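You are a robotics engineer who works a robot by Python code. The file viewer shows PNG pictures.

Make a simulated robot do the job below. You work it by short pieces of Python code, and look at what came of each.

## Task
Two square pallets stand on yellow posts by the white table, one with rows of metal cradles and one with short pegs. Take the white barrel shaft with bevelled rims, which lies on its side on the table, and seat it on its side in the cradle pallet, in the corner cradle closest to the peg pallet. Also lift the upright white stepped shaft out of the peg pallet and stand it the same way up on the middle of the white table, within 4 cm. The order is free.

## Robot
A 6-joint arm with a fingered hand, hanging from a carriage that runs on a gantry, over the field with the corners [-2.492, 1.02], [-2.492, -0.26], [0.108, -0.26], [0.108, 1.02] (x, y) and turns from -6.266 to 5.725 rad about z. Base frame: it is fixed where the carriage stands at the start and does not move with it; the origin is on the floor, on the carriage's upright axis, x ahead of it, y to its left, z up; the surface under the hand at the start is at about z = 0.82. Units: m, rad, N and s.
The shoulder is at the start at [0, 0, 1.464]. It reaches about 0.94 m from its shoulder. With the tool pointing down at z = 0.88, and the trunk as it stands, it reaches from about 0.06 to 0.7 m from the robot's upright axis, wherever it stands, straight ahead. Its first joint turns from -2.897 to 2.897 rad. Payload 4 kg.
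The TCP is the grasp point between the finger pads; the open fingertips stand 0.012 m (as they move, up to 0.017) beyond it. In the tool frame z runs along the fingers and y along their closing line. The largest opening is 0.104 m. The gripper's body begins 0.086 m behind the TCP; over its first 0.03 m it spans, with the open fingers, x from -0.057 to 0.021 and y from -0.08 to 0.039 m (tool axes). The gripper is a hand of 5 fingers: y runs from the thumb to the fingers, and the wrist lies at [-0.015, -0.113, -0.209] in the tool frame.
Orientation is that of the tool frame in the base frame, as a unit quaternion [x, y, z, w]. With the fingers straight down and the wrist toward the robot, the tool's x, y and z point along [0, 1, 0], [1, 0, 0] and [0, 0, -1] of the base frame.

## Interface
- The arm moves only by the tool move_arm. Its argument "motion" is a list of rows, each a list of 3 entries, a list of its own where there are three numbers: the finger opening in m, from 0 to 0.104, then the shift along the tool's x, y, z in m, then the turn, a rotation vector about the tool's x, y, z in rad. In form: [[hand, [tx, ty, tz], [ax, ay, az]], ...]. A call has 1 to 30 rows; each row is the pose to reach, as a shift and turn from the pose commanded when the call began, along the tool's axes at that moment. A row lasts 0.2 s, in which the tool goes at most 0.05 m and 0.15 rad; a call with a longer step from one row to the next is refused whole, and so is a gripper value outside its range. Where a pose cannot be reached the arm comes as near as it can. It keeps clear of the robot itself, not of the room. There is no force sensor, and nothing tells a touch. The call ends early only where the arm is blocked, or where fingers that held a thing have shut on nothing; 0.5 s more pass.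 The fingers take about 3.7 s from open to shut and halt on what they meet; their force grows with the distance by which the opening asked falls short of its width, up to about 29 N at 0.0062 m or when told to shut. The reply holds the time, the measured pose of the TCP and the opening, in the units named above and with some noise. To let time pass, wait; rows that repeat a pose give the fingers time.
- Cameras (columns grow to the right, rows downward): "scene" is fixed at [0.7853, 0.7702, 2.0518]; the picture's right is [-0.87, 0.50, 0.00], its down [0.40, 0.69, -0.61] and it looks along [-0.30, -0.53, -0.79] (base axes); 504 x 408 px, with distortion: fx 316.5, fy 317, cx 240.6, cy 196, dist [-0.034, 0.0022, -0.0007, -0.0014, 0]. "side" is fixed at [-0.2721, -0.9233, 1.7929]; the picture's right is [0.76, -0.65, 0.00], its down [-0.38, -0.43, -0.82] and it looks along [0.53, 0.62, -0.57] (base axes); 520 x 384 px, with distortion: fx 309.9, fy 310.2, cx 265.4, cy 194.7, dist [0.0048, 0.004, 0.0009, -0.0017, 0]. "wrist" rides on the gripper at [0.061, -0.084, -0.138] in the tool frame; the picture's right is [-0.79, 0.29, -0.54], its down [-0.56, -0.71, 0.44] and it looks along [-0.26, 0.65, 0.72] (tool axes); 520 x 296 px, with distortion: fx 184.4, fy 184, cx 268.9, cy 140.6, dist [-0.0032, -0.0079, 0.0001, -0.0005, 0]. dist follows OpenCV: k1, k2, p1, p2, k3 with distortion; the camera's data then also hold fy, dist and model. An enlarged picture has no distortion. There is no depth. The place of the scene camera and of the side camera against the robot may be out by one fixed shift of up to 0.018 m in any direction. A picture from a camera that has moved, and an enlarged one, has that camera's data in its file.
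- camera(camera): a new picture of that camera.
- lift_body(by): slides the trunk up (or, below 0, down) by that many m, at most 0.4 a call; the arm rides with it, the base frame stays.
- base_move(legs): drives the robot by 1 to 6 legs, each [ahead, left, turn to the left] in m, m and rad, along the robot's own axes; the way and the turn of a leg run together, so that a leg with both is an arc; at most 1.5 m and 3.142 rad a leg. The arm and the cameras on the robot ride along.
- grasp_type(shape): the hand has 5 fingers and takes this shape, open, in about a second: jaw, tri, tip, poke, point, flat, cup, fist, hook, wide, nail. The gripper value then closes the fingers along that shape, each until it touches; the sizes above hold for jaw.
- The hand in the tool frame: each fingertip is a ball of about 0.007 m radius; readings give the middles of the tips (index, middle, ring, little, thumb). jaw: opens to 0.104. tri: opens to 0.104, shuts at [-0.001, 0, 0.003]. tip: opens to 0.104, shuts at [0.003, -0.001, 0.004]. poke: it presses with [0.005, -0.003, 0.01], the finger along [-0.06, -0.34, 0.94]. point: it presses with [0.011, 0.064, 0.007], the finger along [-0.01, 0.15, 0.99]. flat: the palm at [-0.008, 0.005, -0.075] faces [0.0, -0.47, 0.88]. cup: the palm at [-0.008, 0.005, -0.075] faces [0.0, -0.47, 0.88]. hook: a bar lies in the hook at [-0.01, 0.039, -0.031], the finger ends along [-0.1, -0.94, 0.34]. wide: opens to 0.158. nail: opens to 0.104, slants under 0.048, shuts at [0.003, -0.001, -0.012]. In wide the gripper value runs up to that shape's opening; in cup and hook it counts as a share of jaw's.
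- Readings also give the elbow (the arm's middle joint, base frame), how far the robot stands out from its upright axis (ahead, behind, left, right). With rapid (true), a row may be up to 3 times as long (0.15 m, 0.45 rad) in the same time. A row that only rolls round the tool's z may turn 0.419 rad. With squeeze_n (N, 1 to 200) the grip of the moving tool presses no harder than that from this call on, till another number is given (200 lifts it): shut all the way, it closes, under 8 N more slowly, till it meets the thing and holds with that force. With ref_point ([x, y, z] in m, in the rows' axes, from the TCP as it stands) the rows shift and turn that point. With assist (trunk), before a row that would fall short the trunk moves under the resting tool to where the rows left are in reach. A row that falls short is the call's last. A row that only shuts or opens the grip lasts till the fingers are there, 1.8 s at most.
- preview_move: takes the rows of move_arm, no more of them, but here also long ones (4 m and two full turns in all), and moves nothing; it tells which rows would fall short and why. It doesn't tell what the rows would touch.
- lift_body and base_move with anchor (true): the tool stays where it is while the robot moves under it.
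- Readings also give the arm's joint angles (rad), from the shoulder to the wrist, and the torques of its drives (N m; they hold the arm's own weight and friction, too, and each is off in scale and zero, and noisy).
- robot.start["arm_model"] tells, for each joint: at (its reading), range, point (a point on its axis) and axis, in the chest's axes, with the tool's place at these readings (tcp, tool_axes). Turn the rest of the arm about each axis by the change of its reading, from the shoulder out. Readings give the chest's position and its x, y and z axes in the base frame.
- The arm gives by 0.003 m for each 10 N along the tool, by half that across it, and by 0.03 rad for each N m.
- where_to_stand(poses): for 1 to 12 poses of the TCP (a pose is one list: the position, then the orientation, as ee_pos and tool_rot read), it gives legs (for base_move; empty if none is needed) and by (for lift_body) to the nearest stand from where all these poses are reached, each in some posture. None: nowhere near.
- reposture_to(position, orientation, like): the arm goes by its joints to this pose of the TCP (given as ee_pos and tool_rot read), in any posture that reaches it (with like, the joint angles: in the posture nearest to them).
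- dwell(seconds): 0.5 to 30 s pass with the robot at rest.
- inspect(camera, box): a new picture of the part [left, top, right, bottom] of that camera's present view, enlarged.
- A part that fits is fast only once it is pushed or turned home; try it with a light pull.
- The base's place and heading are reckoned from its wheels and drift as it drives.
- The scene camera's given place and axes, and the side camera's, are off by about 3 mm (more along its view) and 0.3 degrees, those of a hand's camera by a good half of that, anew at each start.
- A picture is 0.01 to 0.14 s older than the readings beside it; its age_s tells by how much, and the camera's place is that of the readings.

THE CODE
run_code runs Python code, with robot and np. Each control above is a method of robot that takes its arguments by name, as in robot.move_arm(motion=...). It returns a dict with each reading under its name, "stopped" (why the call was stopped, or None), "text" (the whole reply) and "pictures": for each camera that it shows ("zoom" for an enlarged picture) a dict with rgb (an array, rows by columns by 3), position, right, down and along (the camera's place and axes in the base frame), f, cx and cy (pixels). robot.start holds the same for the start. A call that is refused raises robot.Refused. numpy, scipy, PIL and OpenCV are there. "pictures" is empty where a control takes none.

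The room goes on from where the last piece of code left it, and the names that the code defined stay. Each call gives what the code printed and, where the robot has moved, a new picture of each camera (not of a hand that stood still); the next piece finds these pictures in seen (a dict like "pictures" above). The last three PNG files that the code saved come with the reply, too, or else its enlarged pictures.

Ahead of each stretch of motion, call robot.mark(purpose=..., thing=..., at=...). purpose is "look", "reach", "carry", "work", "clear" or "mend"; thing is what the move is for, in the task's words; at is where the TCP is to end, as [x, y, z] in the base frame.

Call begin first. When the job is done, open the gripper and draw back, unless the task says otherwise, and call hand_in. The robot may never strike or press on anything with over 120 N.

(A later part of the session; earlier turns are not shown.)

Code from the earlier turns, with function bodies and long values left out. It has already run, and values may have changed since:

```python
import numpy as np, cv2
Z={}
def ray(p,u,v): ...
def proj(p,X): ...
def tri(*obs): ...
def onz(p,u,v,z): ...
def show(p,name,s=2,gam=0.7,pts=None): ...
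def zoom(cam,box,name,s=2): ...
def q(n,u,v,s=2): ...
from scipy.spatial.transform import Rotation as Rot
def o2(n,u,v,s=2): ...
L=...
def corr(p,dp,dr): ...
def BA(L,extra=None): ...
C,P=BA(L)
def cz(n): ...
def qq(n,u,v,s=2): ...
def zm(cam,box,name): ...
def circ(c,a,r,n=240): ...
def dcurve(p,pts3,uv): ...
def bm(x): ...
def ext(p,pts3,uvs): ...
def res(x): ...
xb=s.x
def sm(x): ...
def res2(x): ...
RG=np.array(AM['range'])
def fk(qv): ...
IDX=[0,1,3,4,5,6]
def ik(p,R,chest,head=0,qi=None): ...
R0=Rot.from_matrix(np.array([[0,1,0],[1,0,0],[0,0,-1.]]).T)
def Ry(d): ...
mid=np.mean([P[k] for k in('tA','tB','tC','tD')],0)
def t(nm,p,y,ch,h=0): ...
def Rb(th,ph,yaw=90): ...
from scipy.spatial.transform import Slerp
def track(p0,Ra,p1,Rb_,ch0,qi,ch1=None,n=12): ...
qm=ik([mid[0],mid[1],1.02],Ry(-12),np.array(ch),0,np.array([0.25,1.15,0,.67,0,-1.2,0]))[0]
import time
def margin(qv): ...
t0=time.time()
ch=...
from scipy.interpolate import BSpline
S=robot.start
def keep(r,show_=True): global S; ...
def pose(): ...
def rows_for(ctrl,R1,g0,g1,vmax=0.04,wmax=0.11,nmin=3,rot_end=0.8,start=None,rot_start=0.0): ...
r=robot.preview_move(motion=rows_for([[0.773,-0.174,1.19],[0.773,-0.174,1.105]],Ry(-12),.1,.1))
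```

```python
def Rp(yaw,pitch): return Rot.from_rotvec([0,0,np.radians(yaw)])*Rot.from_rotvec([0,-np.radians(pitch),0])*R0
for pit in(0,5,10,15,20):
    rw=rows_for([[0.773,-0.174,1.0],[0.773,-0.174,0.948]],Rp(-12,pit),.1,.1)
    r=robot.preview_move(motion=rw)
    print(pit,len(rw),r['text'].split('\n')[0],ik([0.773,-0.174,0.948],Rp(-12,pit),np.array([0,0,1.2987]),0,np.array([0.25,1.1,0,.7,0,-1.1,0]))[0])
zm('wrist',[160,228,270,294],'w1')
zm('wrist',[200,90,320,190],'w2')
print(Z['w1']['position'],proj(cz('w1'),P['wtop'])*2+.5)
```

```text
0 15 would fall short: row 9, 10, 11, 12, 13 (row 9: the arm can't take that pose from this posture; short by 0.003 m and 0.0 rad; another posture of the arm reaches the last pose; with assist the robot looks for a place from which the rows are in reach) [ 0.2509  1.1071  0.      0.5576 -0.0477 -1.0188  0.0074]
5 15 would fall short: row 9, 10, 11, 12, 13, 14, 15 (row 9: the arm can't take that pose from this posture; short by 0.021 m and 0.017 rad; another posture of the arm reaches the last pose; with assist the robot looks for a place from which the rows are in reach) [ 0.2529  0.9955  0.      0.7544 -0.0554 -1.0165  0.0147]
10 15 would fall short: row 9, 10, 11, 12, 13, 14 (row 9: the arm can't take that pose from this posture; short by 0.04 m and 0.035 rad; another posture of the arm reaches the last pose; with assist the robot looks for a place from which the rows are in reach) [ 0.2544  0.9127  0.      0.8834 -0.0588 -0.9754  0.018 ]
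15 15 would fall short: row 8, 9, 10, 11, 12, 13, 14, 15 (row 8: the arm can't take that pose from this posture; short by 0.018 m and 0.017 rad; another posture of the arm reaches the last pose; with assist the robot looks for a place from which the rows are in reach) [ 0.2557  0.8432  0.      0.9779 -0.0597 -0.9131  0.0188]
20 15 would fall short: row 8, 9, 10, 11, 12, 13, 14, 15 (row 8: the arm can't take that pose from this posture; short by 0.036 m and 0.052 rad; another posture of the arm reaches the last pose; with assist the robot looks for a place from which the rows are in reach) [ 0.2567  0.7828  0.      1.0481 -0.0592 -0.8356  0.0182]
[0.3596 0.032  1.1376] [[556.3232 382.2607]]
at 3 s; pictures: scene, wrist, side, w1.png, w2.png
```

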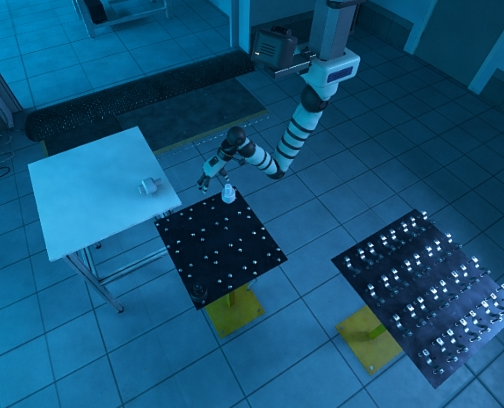

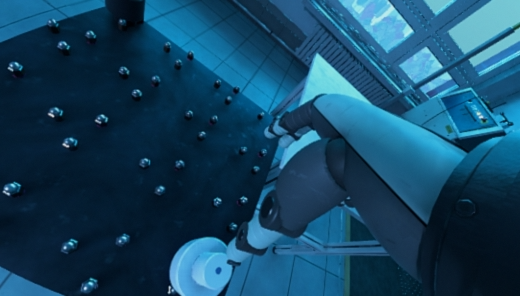

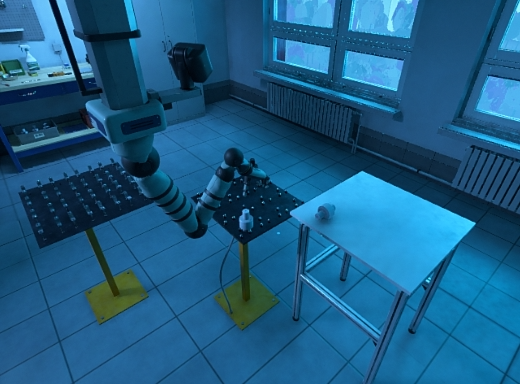

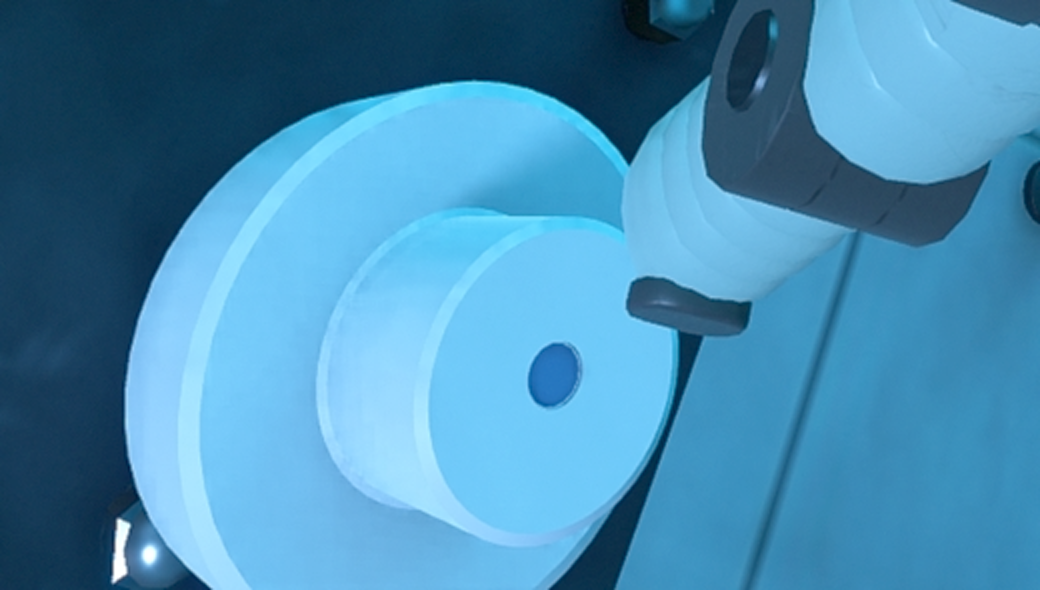

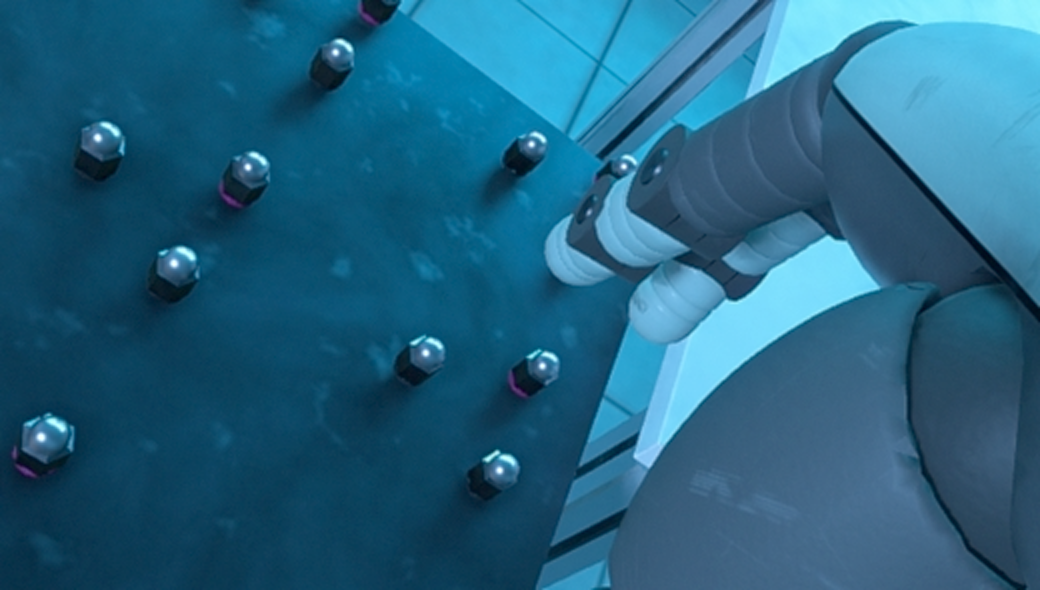

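```python
L['wtop'].append(o2('w1',555,375))
C,P=BA(L)
for qq_ in ([0,0,0,2.4,0,-1.75,0],[0,1.1,0,.55,0,-1.0,0]):
    a,b,_=fk(np.array(qq_,float));print(a,(b*R0.inv()).as_rotvec())
def plane_yaw(p,ch):
    d=np.array(p[:2])-ch[:2];return np.degrees(np.arctan2(d[1],d[0])-np.arcsin(0.0147/np.linalg.norm(d)))
def rows_plane(ctrl,g0,g1,pitch=0,blend=0.6,start=None,ch=None,**kw):
    p0,Ra=start or pose();ch=np.array(S['chest position']) if ch is None else ch
    rw=rows_for(ctrl,None,g0,g1,start=(p0,Ra),**kw)
    e0=(Rp(plane_yaw(p0,ch),pitch).inv()*Ra).as_rotvec();n=len(rw)
    for i,w in enumerate(rw):
        p=p0+Ra.apply(w[1]);f=min(1,(i+1)/n/blend);f=(1-np.cos(np.pi*f))/2
        w[2]=(Ra.inv()*Rp(plane_yaw(p,ch),pitch)*Rot.from_rotvec(e0*(1-f))).as_rotvec().tolist()
    return rw
def sim(rw):
    p0,Ra=pose();qi=np.array(S['joint angles']);ch=np.array(S['chest position']);h=np.arctan2(S['chest axes'][0][1],S['chest axes'][0][0])
    for w in rw:
        p=p0+Ra.apply(w[1]);qi,e,pts=ik(p,Ra*Rot.from_rotvec(w[2]),ch,h,qi);print(p,qi,round(e,4),pts[3])
rw=rows_plane([[0.371,-0.047,0.985],[0.371,-0.047,0.90],[0.371,-0.047,0.90],[0.371,-0.047,0.97],[0.5,-0.1,1.01],[0.773,-0.174,1.0],[0.773,-0.174,0.948]],.1,.1,blend=0.2)
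r=robot.preview_move(motion=rw);print(len(rw),r['text'])
sim(rw)
```

```text
cost 14.997574610108162 35
{'scene': (array([-0.0057, -0.0065, -0.0105]), array([ 0.0039,  0.0017, -0.0013])), 'side': (array([-0.005 , -0.0087, -0.0123]), array([-0.0007, -0.0013,  0.0008])), 'wrist': (array([0.0001, 0.0002, 0.0003]), array([ 0.0036, -0.0001, -0.0016]))}
wtop [ 0.3717 -0.0468  0.9243] [0.0017 0.0018 0.002 ]
btop [0.6946 0.3084 0.924 ] [0.002  0.002  0.0021]
tA [ 0.5822 -0.1193  0.8549] [0.0019 0.0019 0.0021]
tB [ 0.582  -0.7373  0.8551] [0.0023 0.0029 0.0021]
tC [ 1.1725 -0.7373  0.8549] [0.0032 0.0033 0.0022]
tD [ 1.1722 -0.1197  0.855 ] [0.0029 0.0026 0.0022]
pA [ 0.3024 -0.1115  0.814 ] [0.0018 0.0019 0.0022]
pB [ 0.7296 -0.1103  0.8141] [0.0022 0.0021 0.0023]
s1a [0.1109 0.4835 0.8655] [0.002  0.0021 0.0023]
s1b [0.1113 0.5503 0.8651] [0.0021 0.0022 0.0024]
s2a [0.0383 0.4837 0.8654] [0.0021 0.0022 0.0024]
s2b [0.0386 0.5505 0.8655] [0.0021 0.0023 0.0024]
cA [0.1466 0.4419 0.8141] [0.002  0.0021 0.0024]
cB [-0.3791  0.4429  0.8138] [0.0027 0.0029 0.0026]
cC [0.1473 1.0003 0.8143] [0.0026 0.0032 0.0026]
[ 0.3985  0.0149 -0.371 ] [ 0.     -0.0041 -0.0001]
[ 0.7926  0.0149 -0.3575] [-0.     -0.0041 -0.0001]
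26 every row is in reach
fingertips at the last pose, as now bent (base frame): [[0.833, -0.177, 0.945], [0.829, -0.197, 0.944], [0.76, -0.197, 1.003], [0.754, -0.212, 1.01], [0.716, -0.159, 0.946]]
[ 0.4395 -0.0305  0.9995] [ 0.1034  0.2706  0.      2.3516  0.143  -1.9809 -0.2046] 0.0 [ 0.1347 -0.0135  0.9465]
[ 0.4328 -0.0322  0.9979] [ 0.109   0.2523  0.      2.3729  0.1063 -1.9816 -0.1521] 0.0 [ 0.1282 -0.0136  0.9441]
[ 0.4219 -0.0348  0.9948] [ 0.1183  0.222   0.      2.4055  0.06   -1.9822 -0.0859] 0.0 [ 0.1174 -0.0135  0.9403]
[ 0.4072 -0.0383  0.9892] [ 0.1313  0.1782  0.      2.4455  0.0206 -1.9777 -0.0295] 0.0 [ 0.1015 -0.013   0.9354]
[ 0.3901 -0.0424  0.9792] [ 0.1475  0.1165  0.      2.485   0.0016 -1.9557 -0.0024] 0.0 [ 0.0789 -0.0113  0.9297]
[ 0.3749 -0.0461  0.961 ] [ 0.1628  0.035   0.      2.5044  0.0012 -1.8935 -0.0017] 0.0 [ 0.0488 -0.0076  0.9243]
[ 0.371  -0.047   0.9338] [ 0.1669 -0.0419  0.      2.4738  0.0015 -1.7861 -0.002 ] 0.0 [ 0.0203 -0.003   0.9215]
[ 0.371  -0.047   0.9029] [ 0.1667 -0.1076  0.      2.4195  0.0022 -1.666  -0.0025] 0.0 [-0.0042  0.0011  0.9209]
[ 0.371  -0.047   0.9307] [ 0.1669 -0.0489  0.      2.4688  0.0015 -1.7741 -0.002 ] 0.0 [ 0.0177 -0.0026  0.9214]
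[ 0.3832 -0.052   0.9626] [ 0.1745  0.06    0.      2.4807  0.0011 -1.8948 -0.0016] 0.0 [ 0.0579 -0.0098  0.9257]
[ 0.4129 -0.0642  0.9817] [ 0.1909  0.1758  0.      2.4109  0.001  -1.9409 -0.0015] 0.0 [ 0.0996 -0.0189  0.9351]
[ 0.447  -0.0781  0.9932] [ 0.2066  0.2749  0.      2.31    0.0009 -1.9389 -0.0013] 0.0 [ 0.134  -0.0278  0.9471]
[ 0.4833 -0.0912  1.0001] [ 0.2176  0.3622  0.      2.1913  0.0009 -1.9076 -0.0013] 0.0 [ 0.1631 -0.0358  0.9605]
[ 0.5203 -0.1034  1.0039] [ 0.2248  0.4426  0.      2.0611  0.0009 -1.8578 -0.0013] 0.0 [ 0.1888 -0.0429  0.9751]
[ 0.5572 -0.1146  1.0057] [ 0.2296  0.5193  0.      1.923   0.001  -1.7964 -0.0014] 0.0 [ 0.2122 -0.0493  0.991 ]
[ 0.5933 -0.125   1.006 ] [ 0.2327  0.5943  0.      1.7786  0.0012 -1.727  -0.0016] 0.0 [ 0.2339 -0.0551  1.0083]
[ 0.6278 -0.1346  1.0053] [ 0.2348  0.6688  0.      1.6291  0.0017 -1.6521 -0.002 ] 0.0 [ 0.2541 -0.0605  1.0271]
[ 0.6602 -0.1434  1.0037] [ 0.2361  0.7432  0.      1.4751  0.0033 -1.5724 -0.0034] 0.0 [ 0.273  -0.0654  1.0473]
[ 0.6898 -0.1515  1.0005] [ 0.246   0.8169  0.      1.3162 -0.0628 -1.4871  0.0556] 0.0 [ 0.2895 -0.0724  1.0688]
[ 0.7162 -0.1586  0.9955] [ 0.2391  0.8883  0.      1.1545 -0.0027 -1.397   0.002 ] 0.0 [ 0.3052 -0.0741  1.0907]
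[ 0.7385 -0.1646  0.9884] [ 0.2397  0.9578  0.      0.9901 -0.0014 -1.302   0.0008] 0.0 [ 0.3185 -0.0776  1.1131]
[ 0.7558 -0.1693  0.979 ] [ 0.2402  1.0219  0.      0.8289 -0.0009 -1.205   0.0004] 0.0 [ 0.3293 -0.0804  1.1346]
[ 0.7669 -0.1724  0.9678] [ 0.2406  1.0736  0.      0.6879 -0.0007 -1.1156  0.0002] 0.0 [ 0.3371 -0.0824  1.1524]
[ 0.7718 -0.1737  0.9573] [ 0.2407  1.1027  0.      0.5953 -0.0006 -1.0522  0.0001] 0.0 [ 0.3411 -0.0834  1.1626]
[ 0.7729 -0.174   0.9504] [ 0.2407  1.1116  0.      0.5554 -0.0006 -1.0212  0.0001] 0.0 [ 0.3422 -0.0837  1.1657]
[ 0.773 -0.174  0.948] [ 0.2407  1.1127  0.      0.5458 -0.0006 -1.0127  0.0001] 0.0 [ 0.3424 -0.0838  1.1661]
at 3 s; pictures: scene, wrist, side
```

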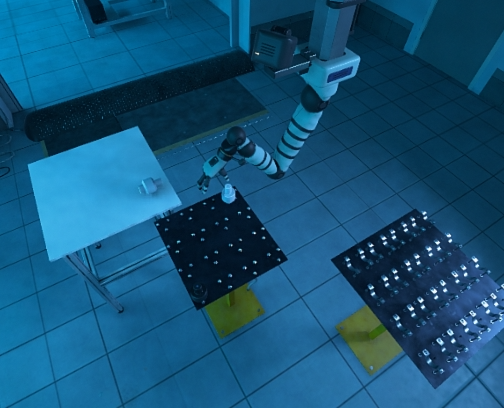

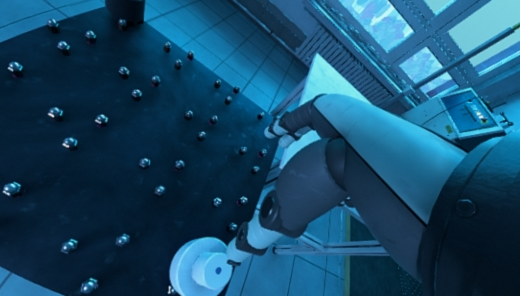

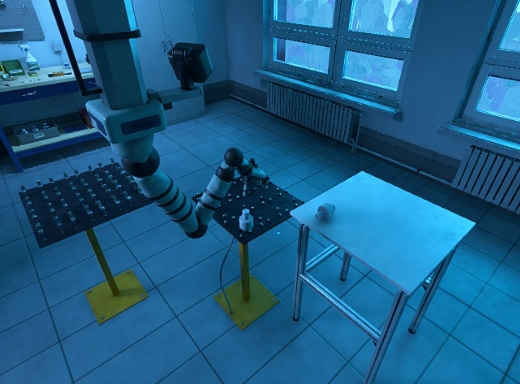

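```python
G1=np.array([0.3718,-0.0459,0.910])
robot.mark(purpose='reach',thing='upright white stepped shaft',at=G1.tolist())
rw=rows_plane([[G1[0],G1[1],0.99],[G1[0],G1[1],0.94],G1],.104,.058,vmax=0.025,blend=0.55)
print(len(rw))
keep(robot.move_arm(motion=rw))
zm('wrist',[170,110,330,250],'w3')
zm('side',[215,185,285,240],'x1')
zm('scene',[198,160,262,212],'x2')
```

```text
9
{'stopped': None, 't': 5.7, 'ee_pos': [0.3738, -0.0452, 0.9124], 'tool_rot': [0.762, 0.648, 0.001, 0.002], 'gripper_width': 0.0577, 'fingertips': [[0.0091, 0.0365, 0.0037], [-0.0098, 0.0359, 0.0036], [-0.0256, -0.0076, -0.0548], [-0.0415, -0.0095, -0.0624], [-0.0002, -0.0372, 0.0026]], 'joint angles': [0.161, -0.091, 0.0, 2.435, 0.0, -1.696, 0.0], 'joint torques': [0.64, 4.87, 0.86, 5.0, -0.17, 0.84, -0.02], 'elbow': [0.004, -0.0021, 0.9196], 'robot x, y, heading': [0.0001, -0.0011, 0.001], 'chest position': [-0.0012, 0.0006, 1.2987]}
at 6 s; pictures: scene, wrist, side, w3.png, x1.png, x2.png
```

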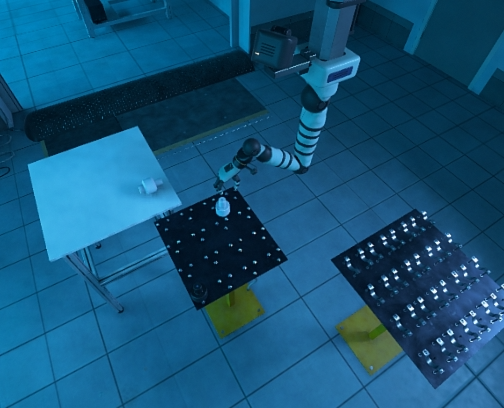

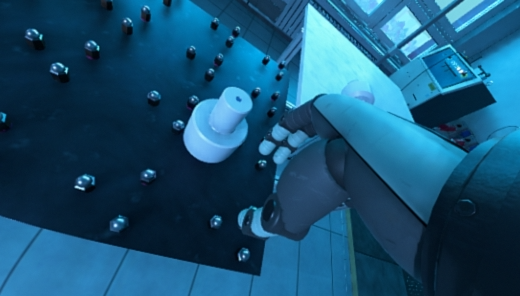

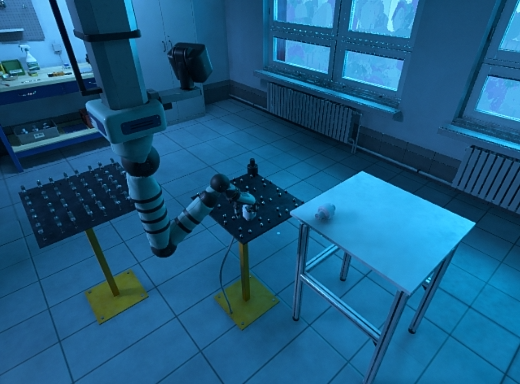

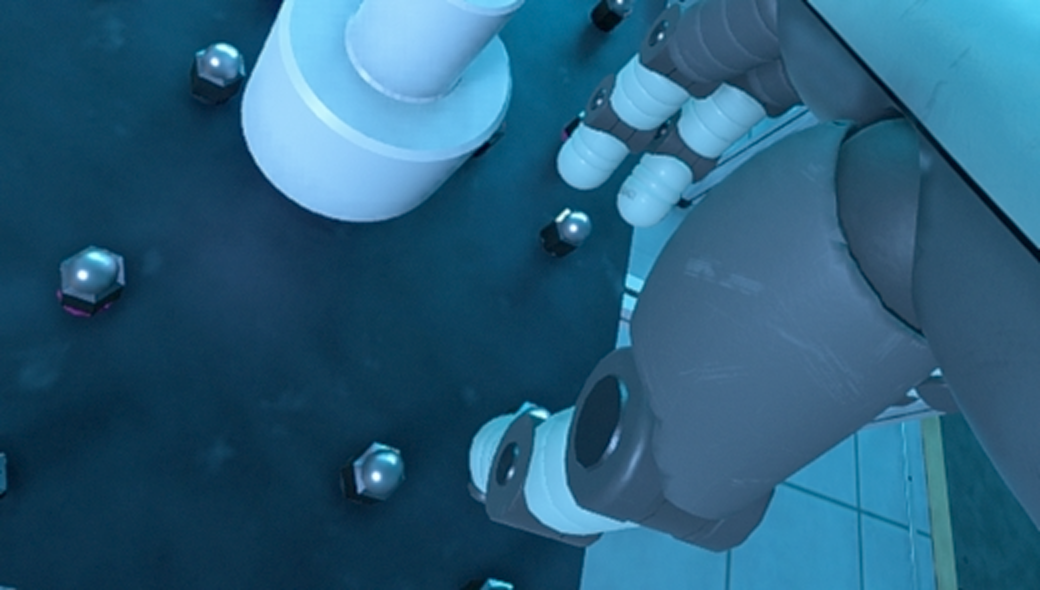

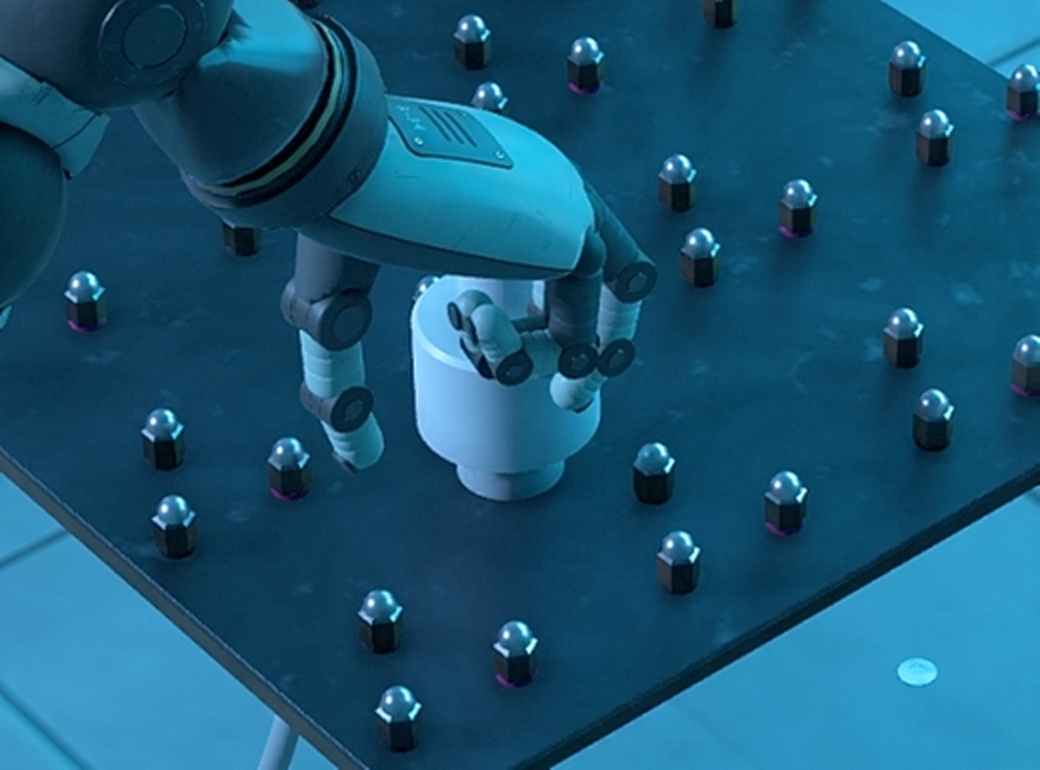

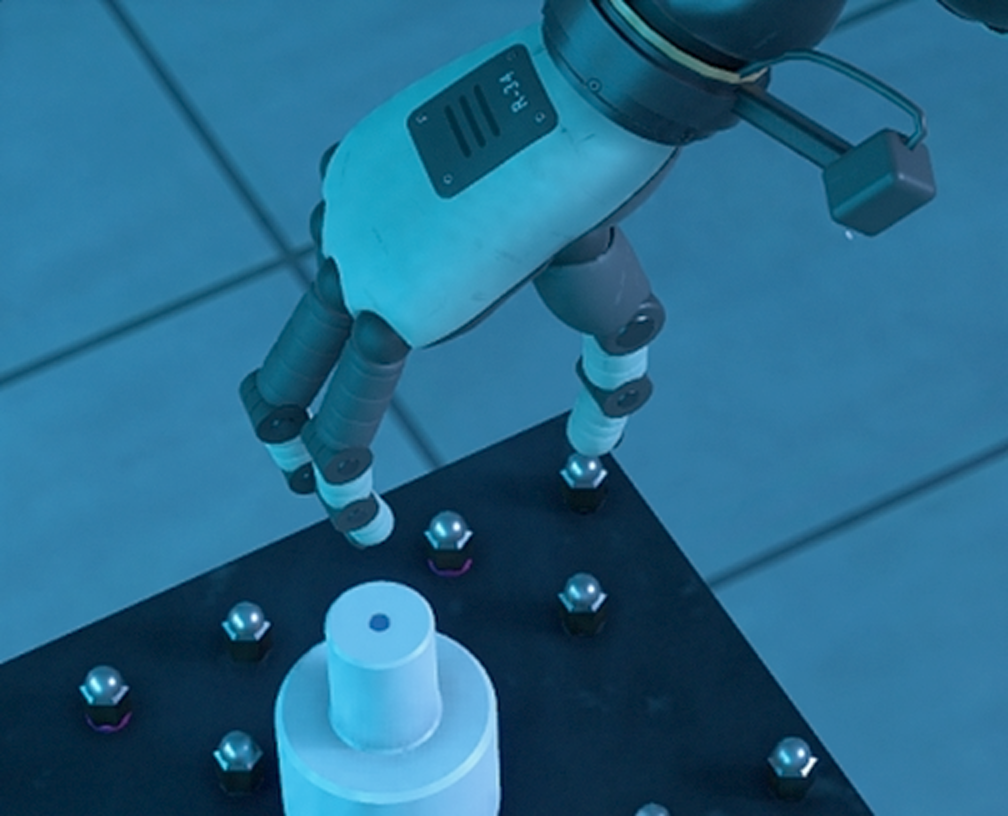

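```python
zm('wrist',[160,75,300,175],'w4')
zm('scene',[200,190,246,226],'x3')
zm('scene',[132,170,172,202],'a3')
show(cz('a3'),'a3',pts=np.vstack([v[::4] for v in bm(xb+np.r_[0.0013,0.0004,-0.0003,np.zeros(9)])[0].values()]))
```

```text
at 6 s; pictures: w4.png, x3.png, a3.png
```

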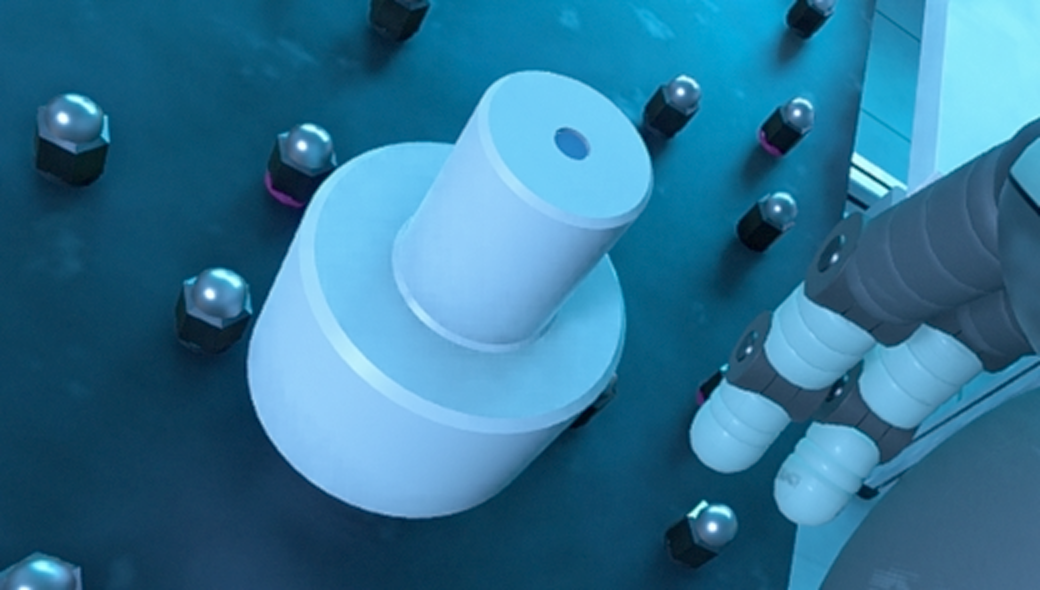

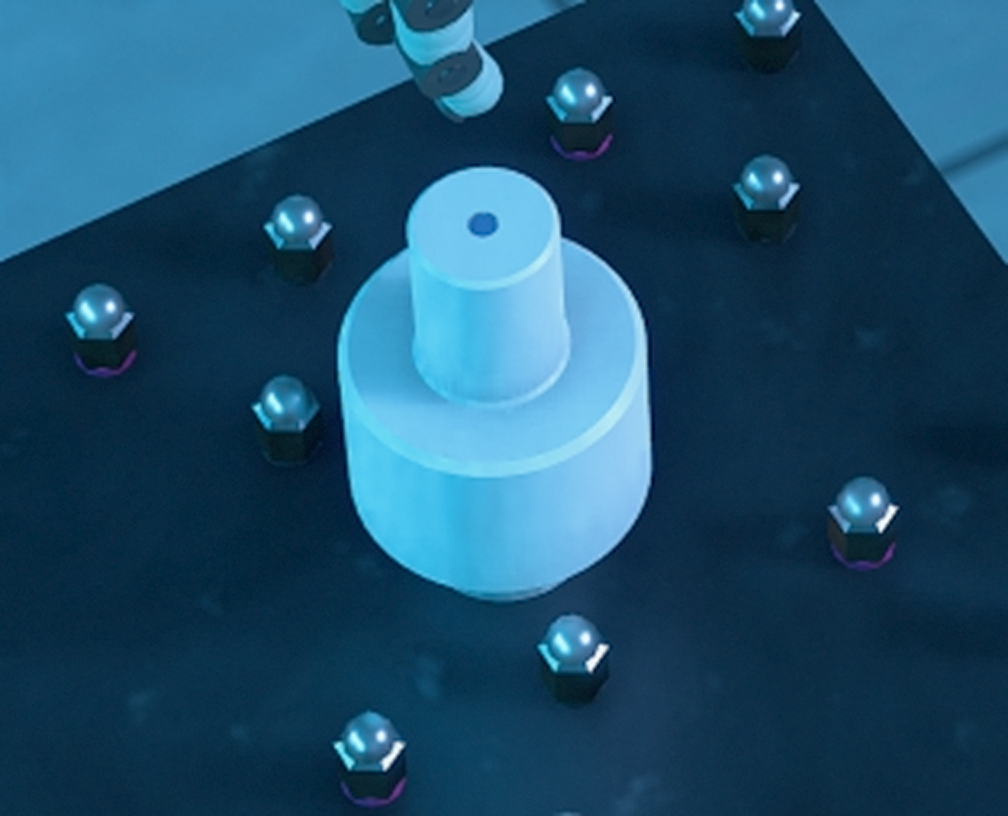

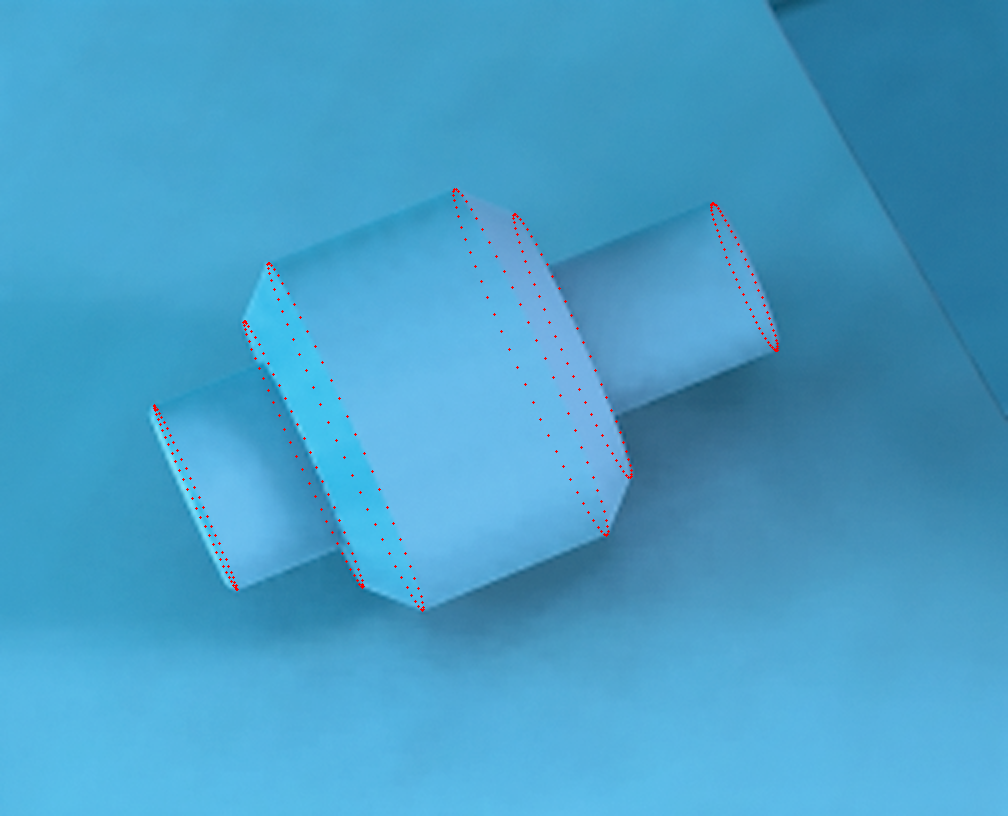

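```python
print(tri(qq('w4',572,144),qq('x3',482.5,224)))
print(onz(*qq('w4',572,144),0.9243),onz(*qq('x3',482.5,224),0.9243),onz(*qq('x2',379,623),0.9243))
L['wtop2']=[o2('w4',572,144),o2('x3',482.5,224)]
C,P=BA(L)
r=robot.camera(camera='wrist');print({k:r.get(k) for k in('t','ee_pos','tool_rot')})
```

```text
(array([0.4315, 0.0064, 0.924 ]), [0.00014903783344212486, 0.00014903783344207504])
[0.4313 0.0063 0.9243] [0.4316 0.0068 0.9243] [0.4315 0.0071 0.9243]
cost 15.17646082675102 36
{'scene': (array([-0.0058, -0.0068, -0.0106]), array([ 0.004 ,  0.0018, -0.0011])), 'side': (array([-0.0047, -0.0086, -0.0122]), array([-0.0007, -0.0013,  0.001 ])), 'wrist': (array([0.0001, 0.0002, 0.0003]), array([ 0.0034, -0.0001, -0.0014]))}
wtop [ 0.3717 -0.0468  0.9245] [0.0017 0.0018 0.002 ]
btop [0.6944 0.3083 0.9242] [0.002 0.002 0.002]
tA [ 0.5821 -0.1193  0.8552] [0.0019 0.0019 0.0021]
tB [ 0.5821 -0.7372  0.8553] [0.0023 0.0028 0.0021]
tC [ 1.1725 -0.7371  0.8552] [0.0032 0.0033 0.0021]
tD [ 1.172  -0.1196  0.8552] [0.0029 0.0026 0.0021]
pA [ 0.3025 -0.1116  0.8143] [0.0018 0.0019 0.0022]
pB [ 0.7295 -0.1103  0.8144] [0.0022 0.0021 0.0023]
s1a [0.1109 0.4832 0.8657] [0.002  0.0021 0.0023]
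s1b [0.1112 0.55   0.8653] [0.0021 0.0022 0.0023]
s2a [0.0383 0.4834 0.8656] [0.0021 0.0021 0.0023]
s2b [0.0386 0.5502 0.8657] [0.0021 0.0022 0.0024]
cA [0.1466 0.4416 0.8144] [0.002  0.002  0.0023]
cB [-0.379   0.4426  0.8141] [0.0027 0.0028 0.0025]
cC [0.1472 0.9999 0.8145] [0.0026 0.0031 0.0026]
wtop2 [0.4315 0.0063 0.9241] [0.0018 0.0017 0.0018]
{'t': None, 'ee_pos': None, 'tool_rot': None}
at 6 s; pictures: none, as the robot has not moved
```

```python
G1=np.array([0.4315,0.0073,0.909])
robot.mark(purpose='mend',thing='upright white stepped shaft',at=G1.tolist())
p0,_=pose()
rw=rows_plane([[p0[0],p0[1]+0.005,0.958],[G1[0],G1[1],0.962],[G1[0],G1[1],0.93],G1],.058,.062,vmax=0.022,blend=0.5)
r=robot.preview_move(motion=rw);print(len(rw),r['text'].split('\n')[0]);sim(rw)
if r['text'].startswith('every'):
    keep(robot.move_arm(motion=rw))
    zm('wrist',[170,110,330,250],'w3')
    zm('side',[220,180,290,235],'x1')
    zm('scene',[188,170,252,222],'x2')
```

```text
11 every row is in reach
[ 0.3738 -0.0448  0.9154] [ 0.1606 -0.0788  0.      2.4371 -0.0044 -1.7084  0.0034] 0.0 [ 0.0065 -0.0007  0.921 ]
[ 0.3744 -0.0434  0.9242] [ 0.1565 -0.0584  0.      2.4512 -0.0026 -1.7438  0.0019] 0.0 [ 0.0141 -0.0018  0.9212]
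[ 0.3769 -0.0399  0.9376] [ 0.146  -0.0218  0.      2.4668 -0.0008 -1.7973  0.0002] 0.0 [ 0.0278 -0.0037  0.922 ]
[ 0.3845 -0.0321  0.9518] [ 0.1232  0.0299  0.      2.4685  0.0004 -1.8518 -0.001 ] 0.0 [ 0.0472 -0.0054  0.9241]
[ 0.3988 -0.0197  0.9595] [ 0.0879  0.08    0.      2.4402  0.0011 -1.8743 -0.0016] 0.0 [ 0.066  -0.0053  0.927 ]
[ 0.4153 -0.006   0.9599] [ 0.0517  0.1167  0.      2.393   0.0011 -1.8638 -0.0016] 0.0 [ 0.0797 -0.0036  0.9297]
[0.4298 0.0059 0.9527] [ 0.0223  0.1321  0.      2.3401  0.0012 -1.8263 -0.0017] 0.0 [ 0.0855 -0.0013  0.931 ]
[0.4315 0.0073 0.9351] [ 0.0189  0.0987  0.      2.3107  0.0014 -1.7635 -0.0018] 0.0 [ 0.0732 -0.0008  0.9283]
[0.4315 0.0073 0.921 ] [ 0.0188  0.0711  0.      2.2895  0.0017 -1.7147 -0.002 ] 0.0 [ 0.0629 -0.0006  0.9264]
[0.4315 0.0073 0.9121] [ 0.0188  0.0546  0.      2.2753  0.0019 -1.684  -0.0022] 0.0 [ 0.0568 -0.0005  0.9254]
[0.4315 0.0073 0.909 ] [ 0.0188  0.0492  0.      2.2702  0.002  -1.6735 -0.0023] 0.0 [ 0.0548 -0.0005  0.9251]
{'stopped': None, 't': 8.4, 'ee_pos': [0.4301, 0.0072, 0.9083], 'tool_rot': [0.716, 0.698, -0.003, -0.002], 'gripper_width': 0.0615, 'fingertips': [[0.0095, 0.0377, 0.0038], [-0.01, 0.038, 0.0038], [-0.0256, -0.0076, -0.0548], [-0.0424, -0.0105, -0.0609], [-0.0002, -0.0389, 0.0032]], 'joint angles': [0.021, 0.045, 0.0, 2.274, -0.023, -1.682, 0.024], 'joint torques': [-0.18, 6.41, 0.83, 4.75, -0.17, 0.76, 0.04], 'elbow': [0.0537, -0.0015, 0.9254], 'robot x, y, heading': [0.0001, -0.0011, 0.001], 'chest position': [-0.0012, 0.0006, 1.2987]}
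at 8 s; pictures: scene, wrist, side, w3.png, x1.png, x2.png
```

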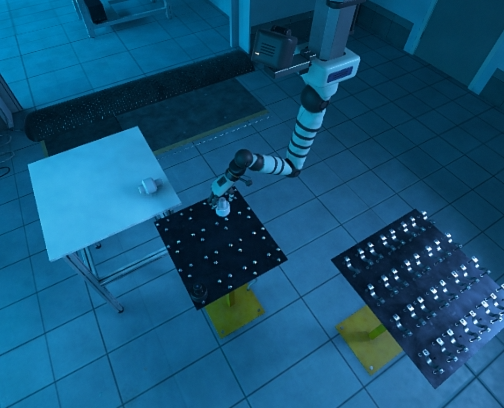

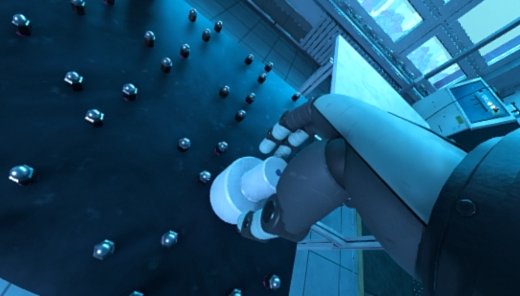

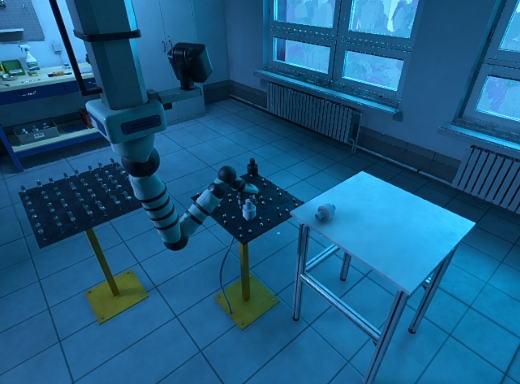

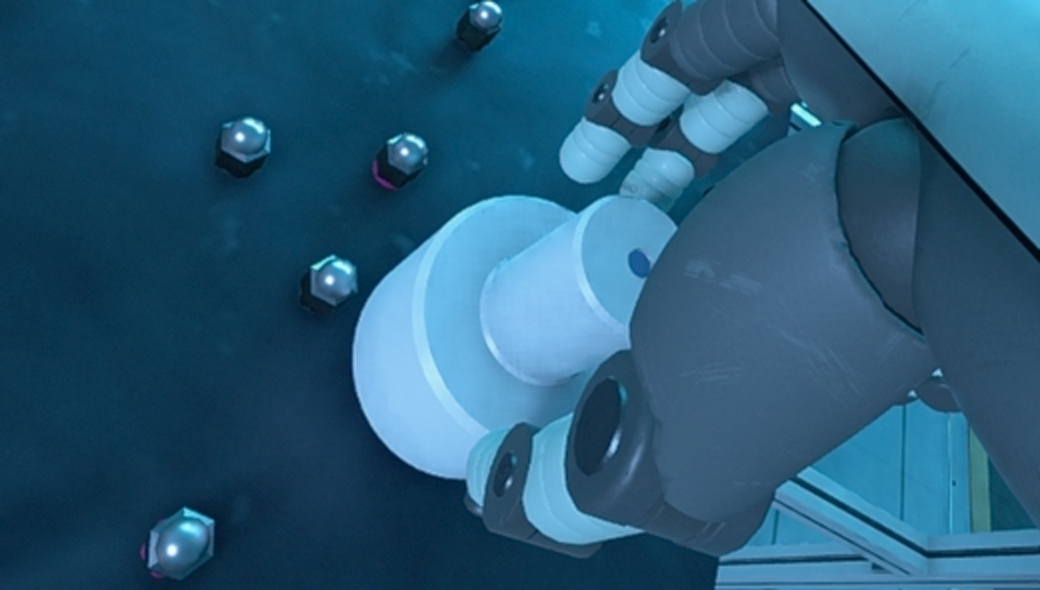

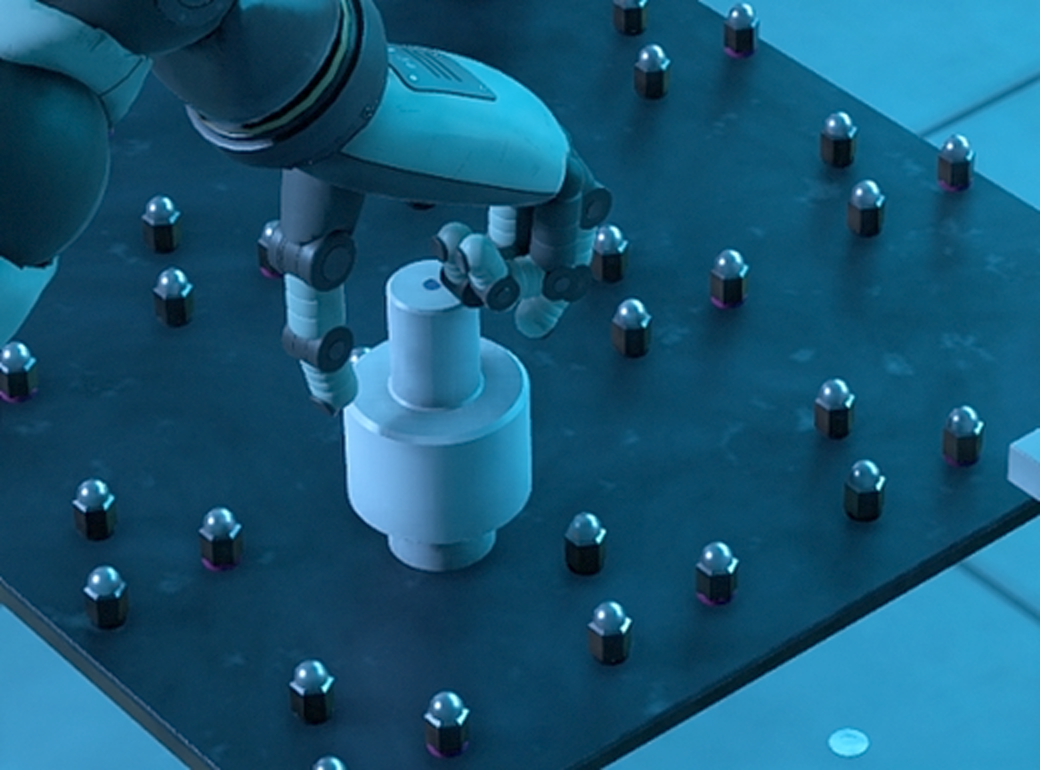

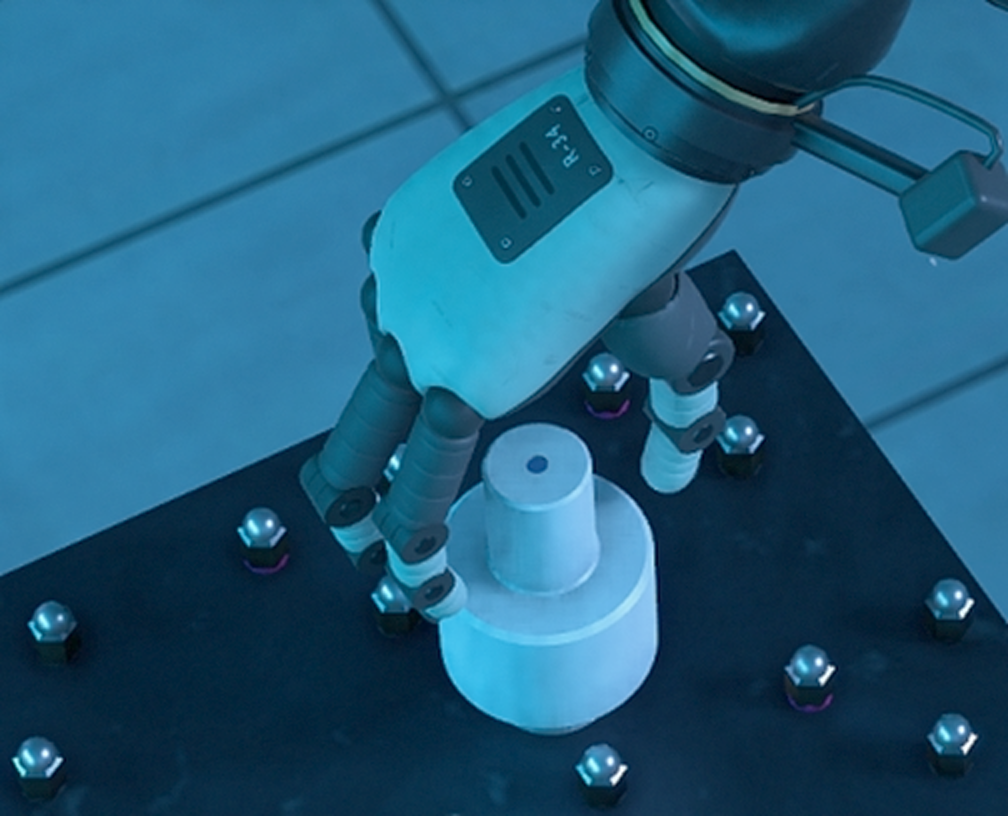

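```python
robot.mark(purpose='reach',thing='upright white stepped shaft',at=G1.tolist())
keep(robot.move_arm(motion=[[0.0,[0,0,0],[0,0,0]]],squeeze_n=22))
zm('wrist',[170,110,330,250],'w5')
zm('side',[220,180,290,235],'x1')
zm('scene',[188,170,252,222],'x2');
Sg=S
```

```text
{'stopped': None, 't': 10.7, 'ee_pos': [0.4303, 0.0073, 0.908], 'tool_rot': [0.716, 0.698, -0.003, -0.002], 'gripper_width': 0.0215, 'fingertips': [[0.0078, 0.0166, 0.0041], [-0.0095, 0.0174, 0.0042], [-0.0259, -0.0071, -0.0608], [-0.042, -0.0108, -0.0657], [-0.0002, -0.0207, 0.0027]], 'joint angles': [0.021, 0.045, 0.0, 2.274, -0.023, -1.681, 0.026], 'joint torques': [0.73, 7.43, 1.44, 5.07, -0.06, 0.62, -0.04], 'elbow': [0.0529, -0.0002, 0.9241], 'robot x, y, heading': [0.0001, -0.0011, 0.001], 'chest position': [-0.0011, 0.0006, 1.2987]}
at 11 s; pictures: scene, wrist, side, w5.png, x1.png, x2.png
```

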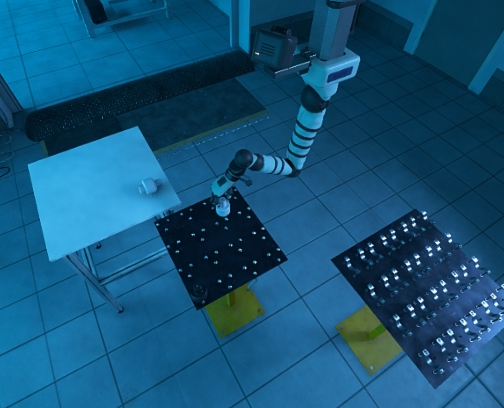

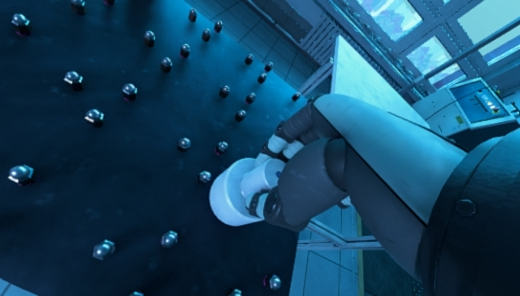

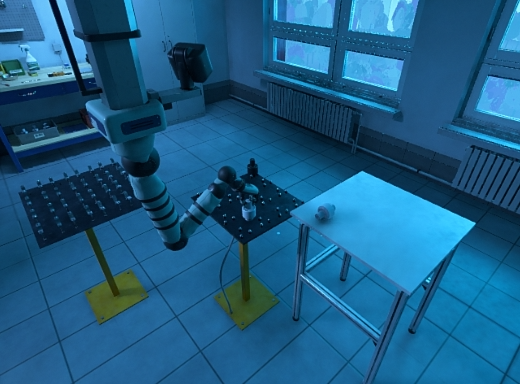

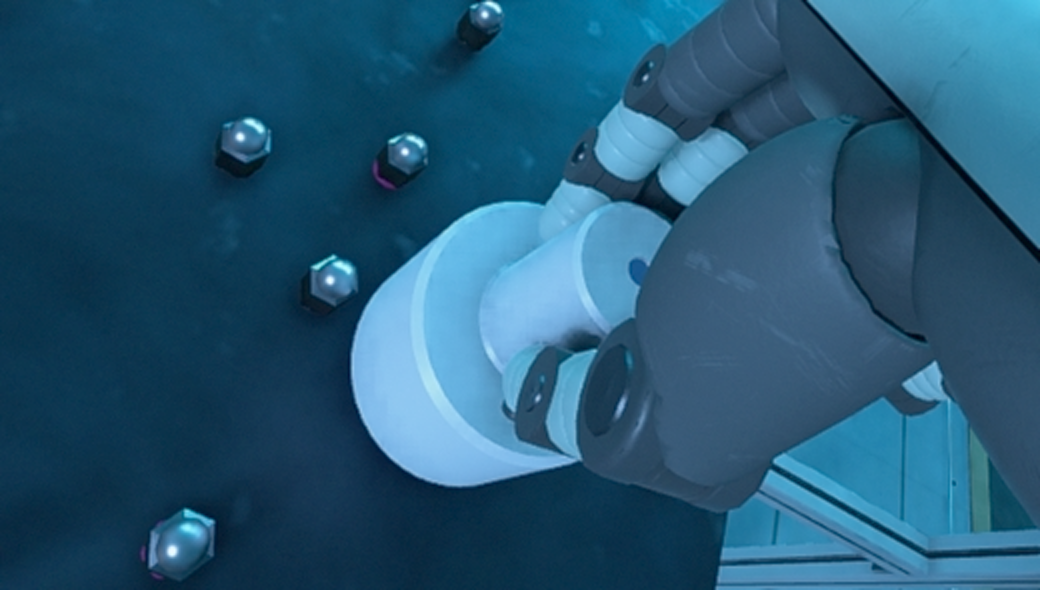

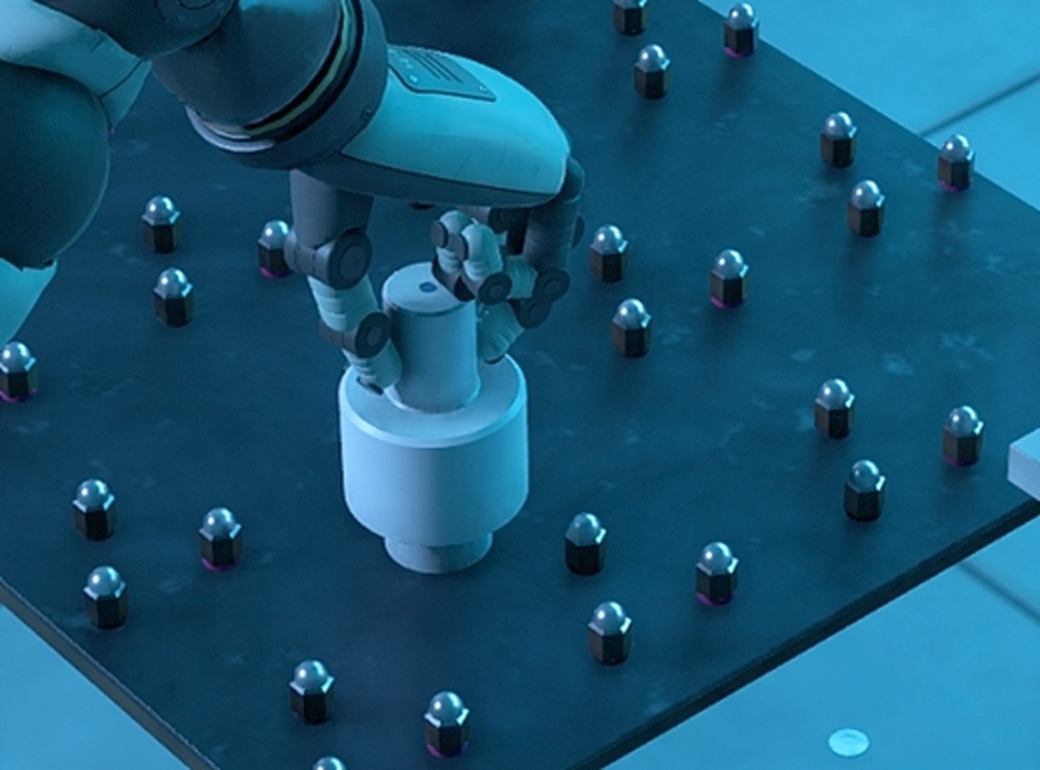

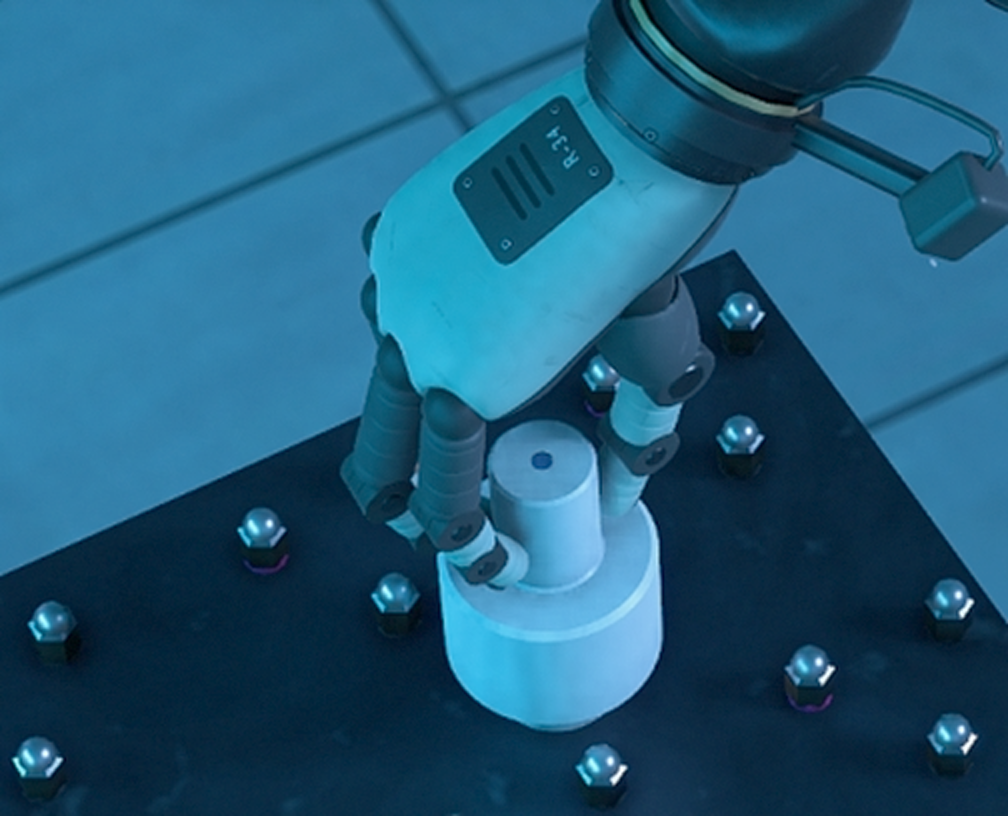

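```python
mid=np.mean([P[k] for k in('tA','tB','tC','tD')],0);print(mid)
robot.mark(purpose='carry',thing='white stepped shaft',at=[float(mid[0]),float(mid[1]),0.949])
p0,_=pose()
rw=rows_plane([[p0[0],p0[1],0.945],[p0[0],p0[1],0.99],[0.43,-0.096,0.99]],0,0,vmax=0.025,blend=0.5)
r=robot.preview_move(motion=rw);print(len(rw),r['text'].split('\n')[0])
if r['text'].startswith('every'):
    keep(robot.move_arm(motion=rw))
    zm('wrist',[170,110,330,250],'w6')
```

```text
[ 0.8772 -0.4283  0.8552]
11 every row is in reach
{'stopped': None, 't': 13.4, 'ee_pos': [0.4309, -0.0959, 0.9896], 'tool_rot': [0.788, 0.615, 0.002, -0.001], 'gripper_width': 0.0196, 'fingertips': [[0.0078, 0.0166, 0.0041], [-0.0094, 0.0169, 0.0041], [-0.0262, -0.0044, -0.0668], [-0.0434, -0.007, -0.0709], [-0.0005, -0.0202, 0.0032]], 'joint angles': [0.255, 0.241, 0.0, 2.349, 0.028, -1.943, -0.03], 'joint torques': [1.53, 10.38, 0.63, 3.95, 0.07, 1.1, -0.04], 'elbow': [0.1224, -0.0302, 0.9405], 'robot x, y, heading': [0.0001, -0.0011, 0.001], 'chest position': [-0.0013, 0.0007, 1.2987]}
at 13 s; pictures: scene, wrist, side, w6.png
```

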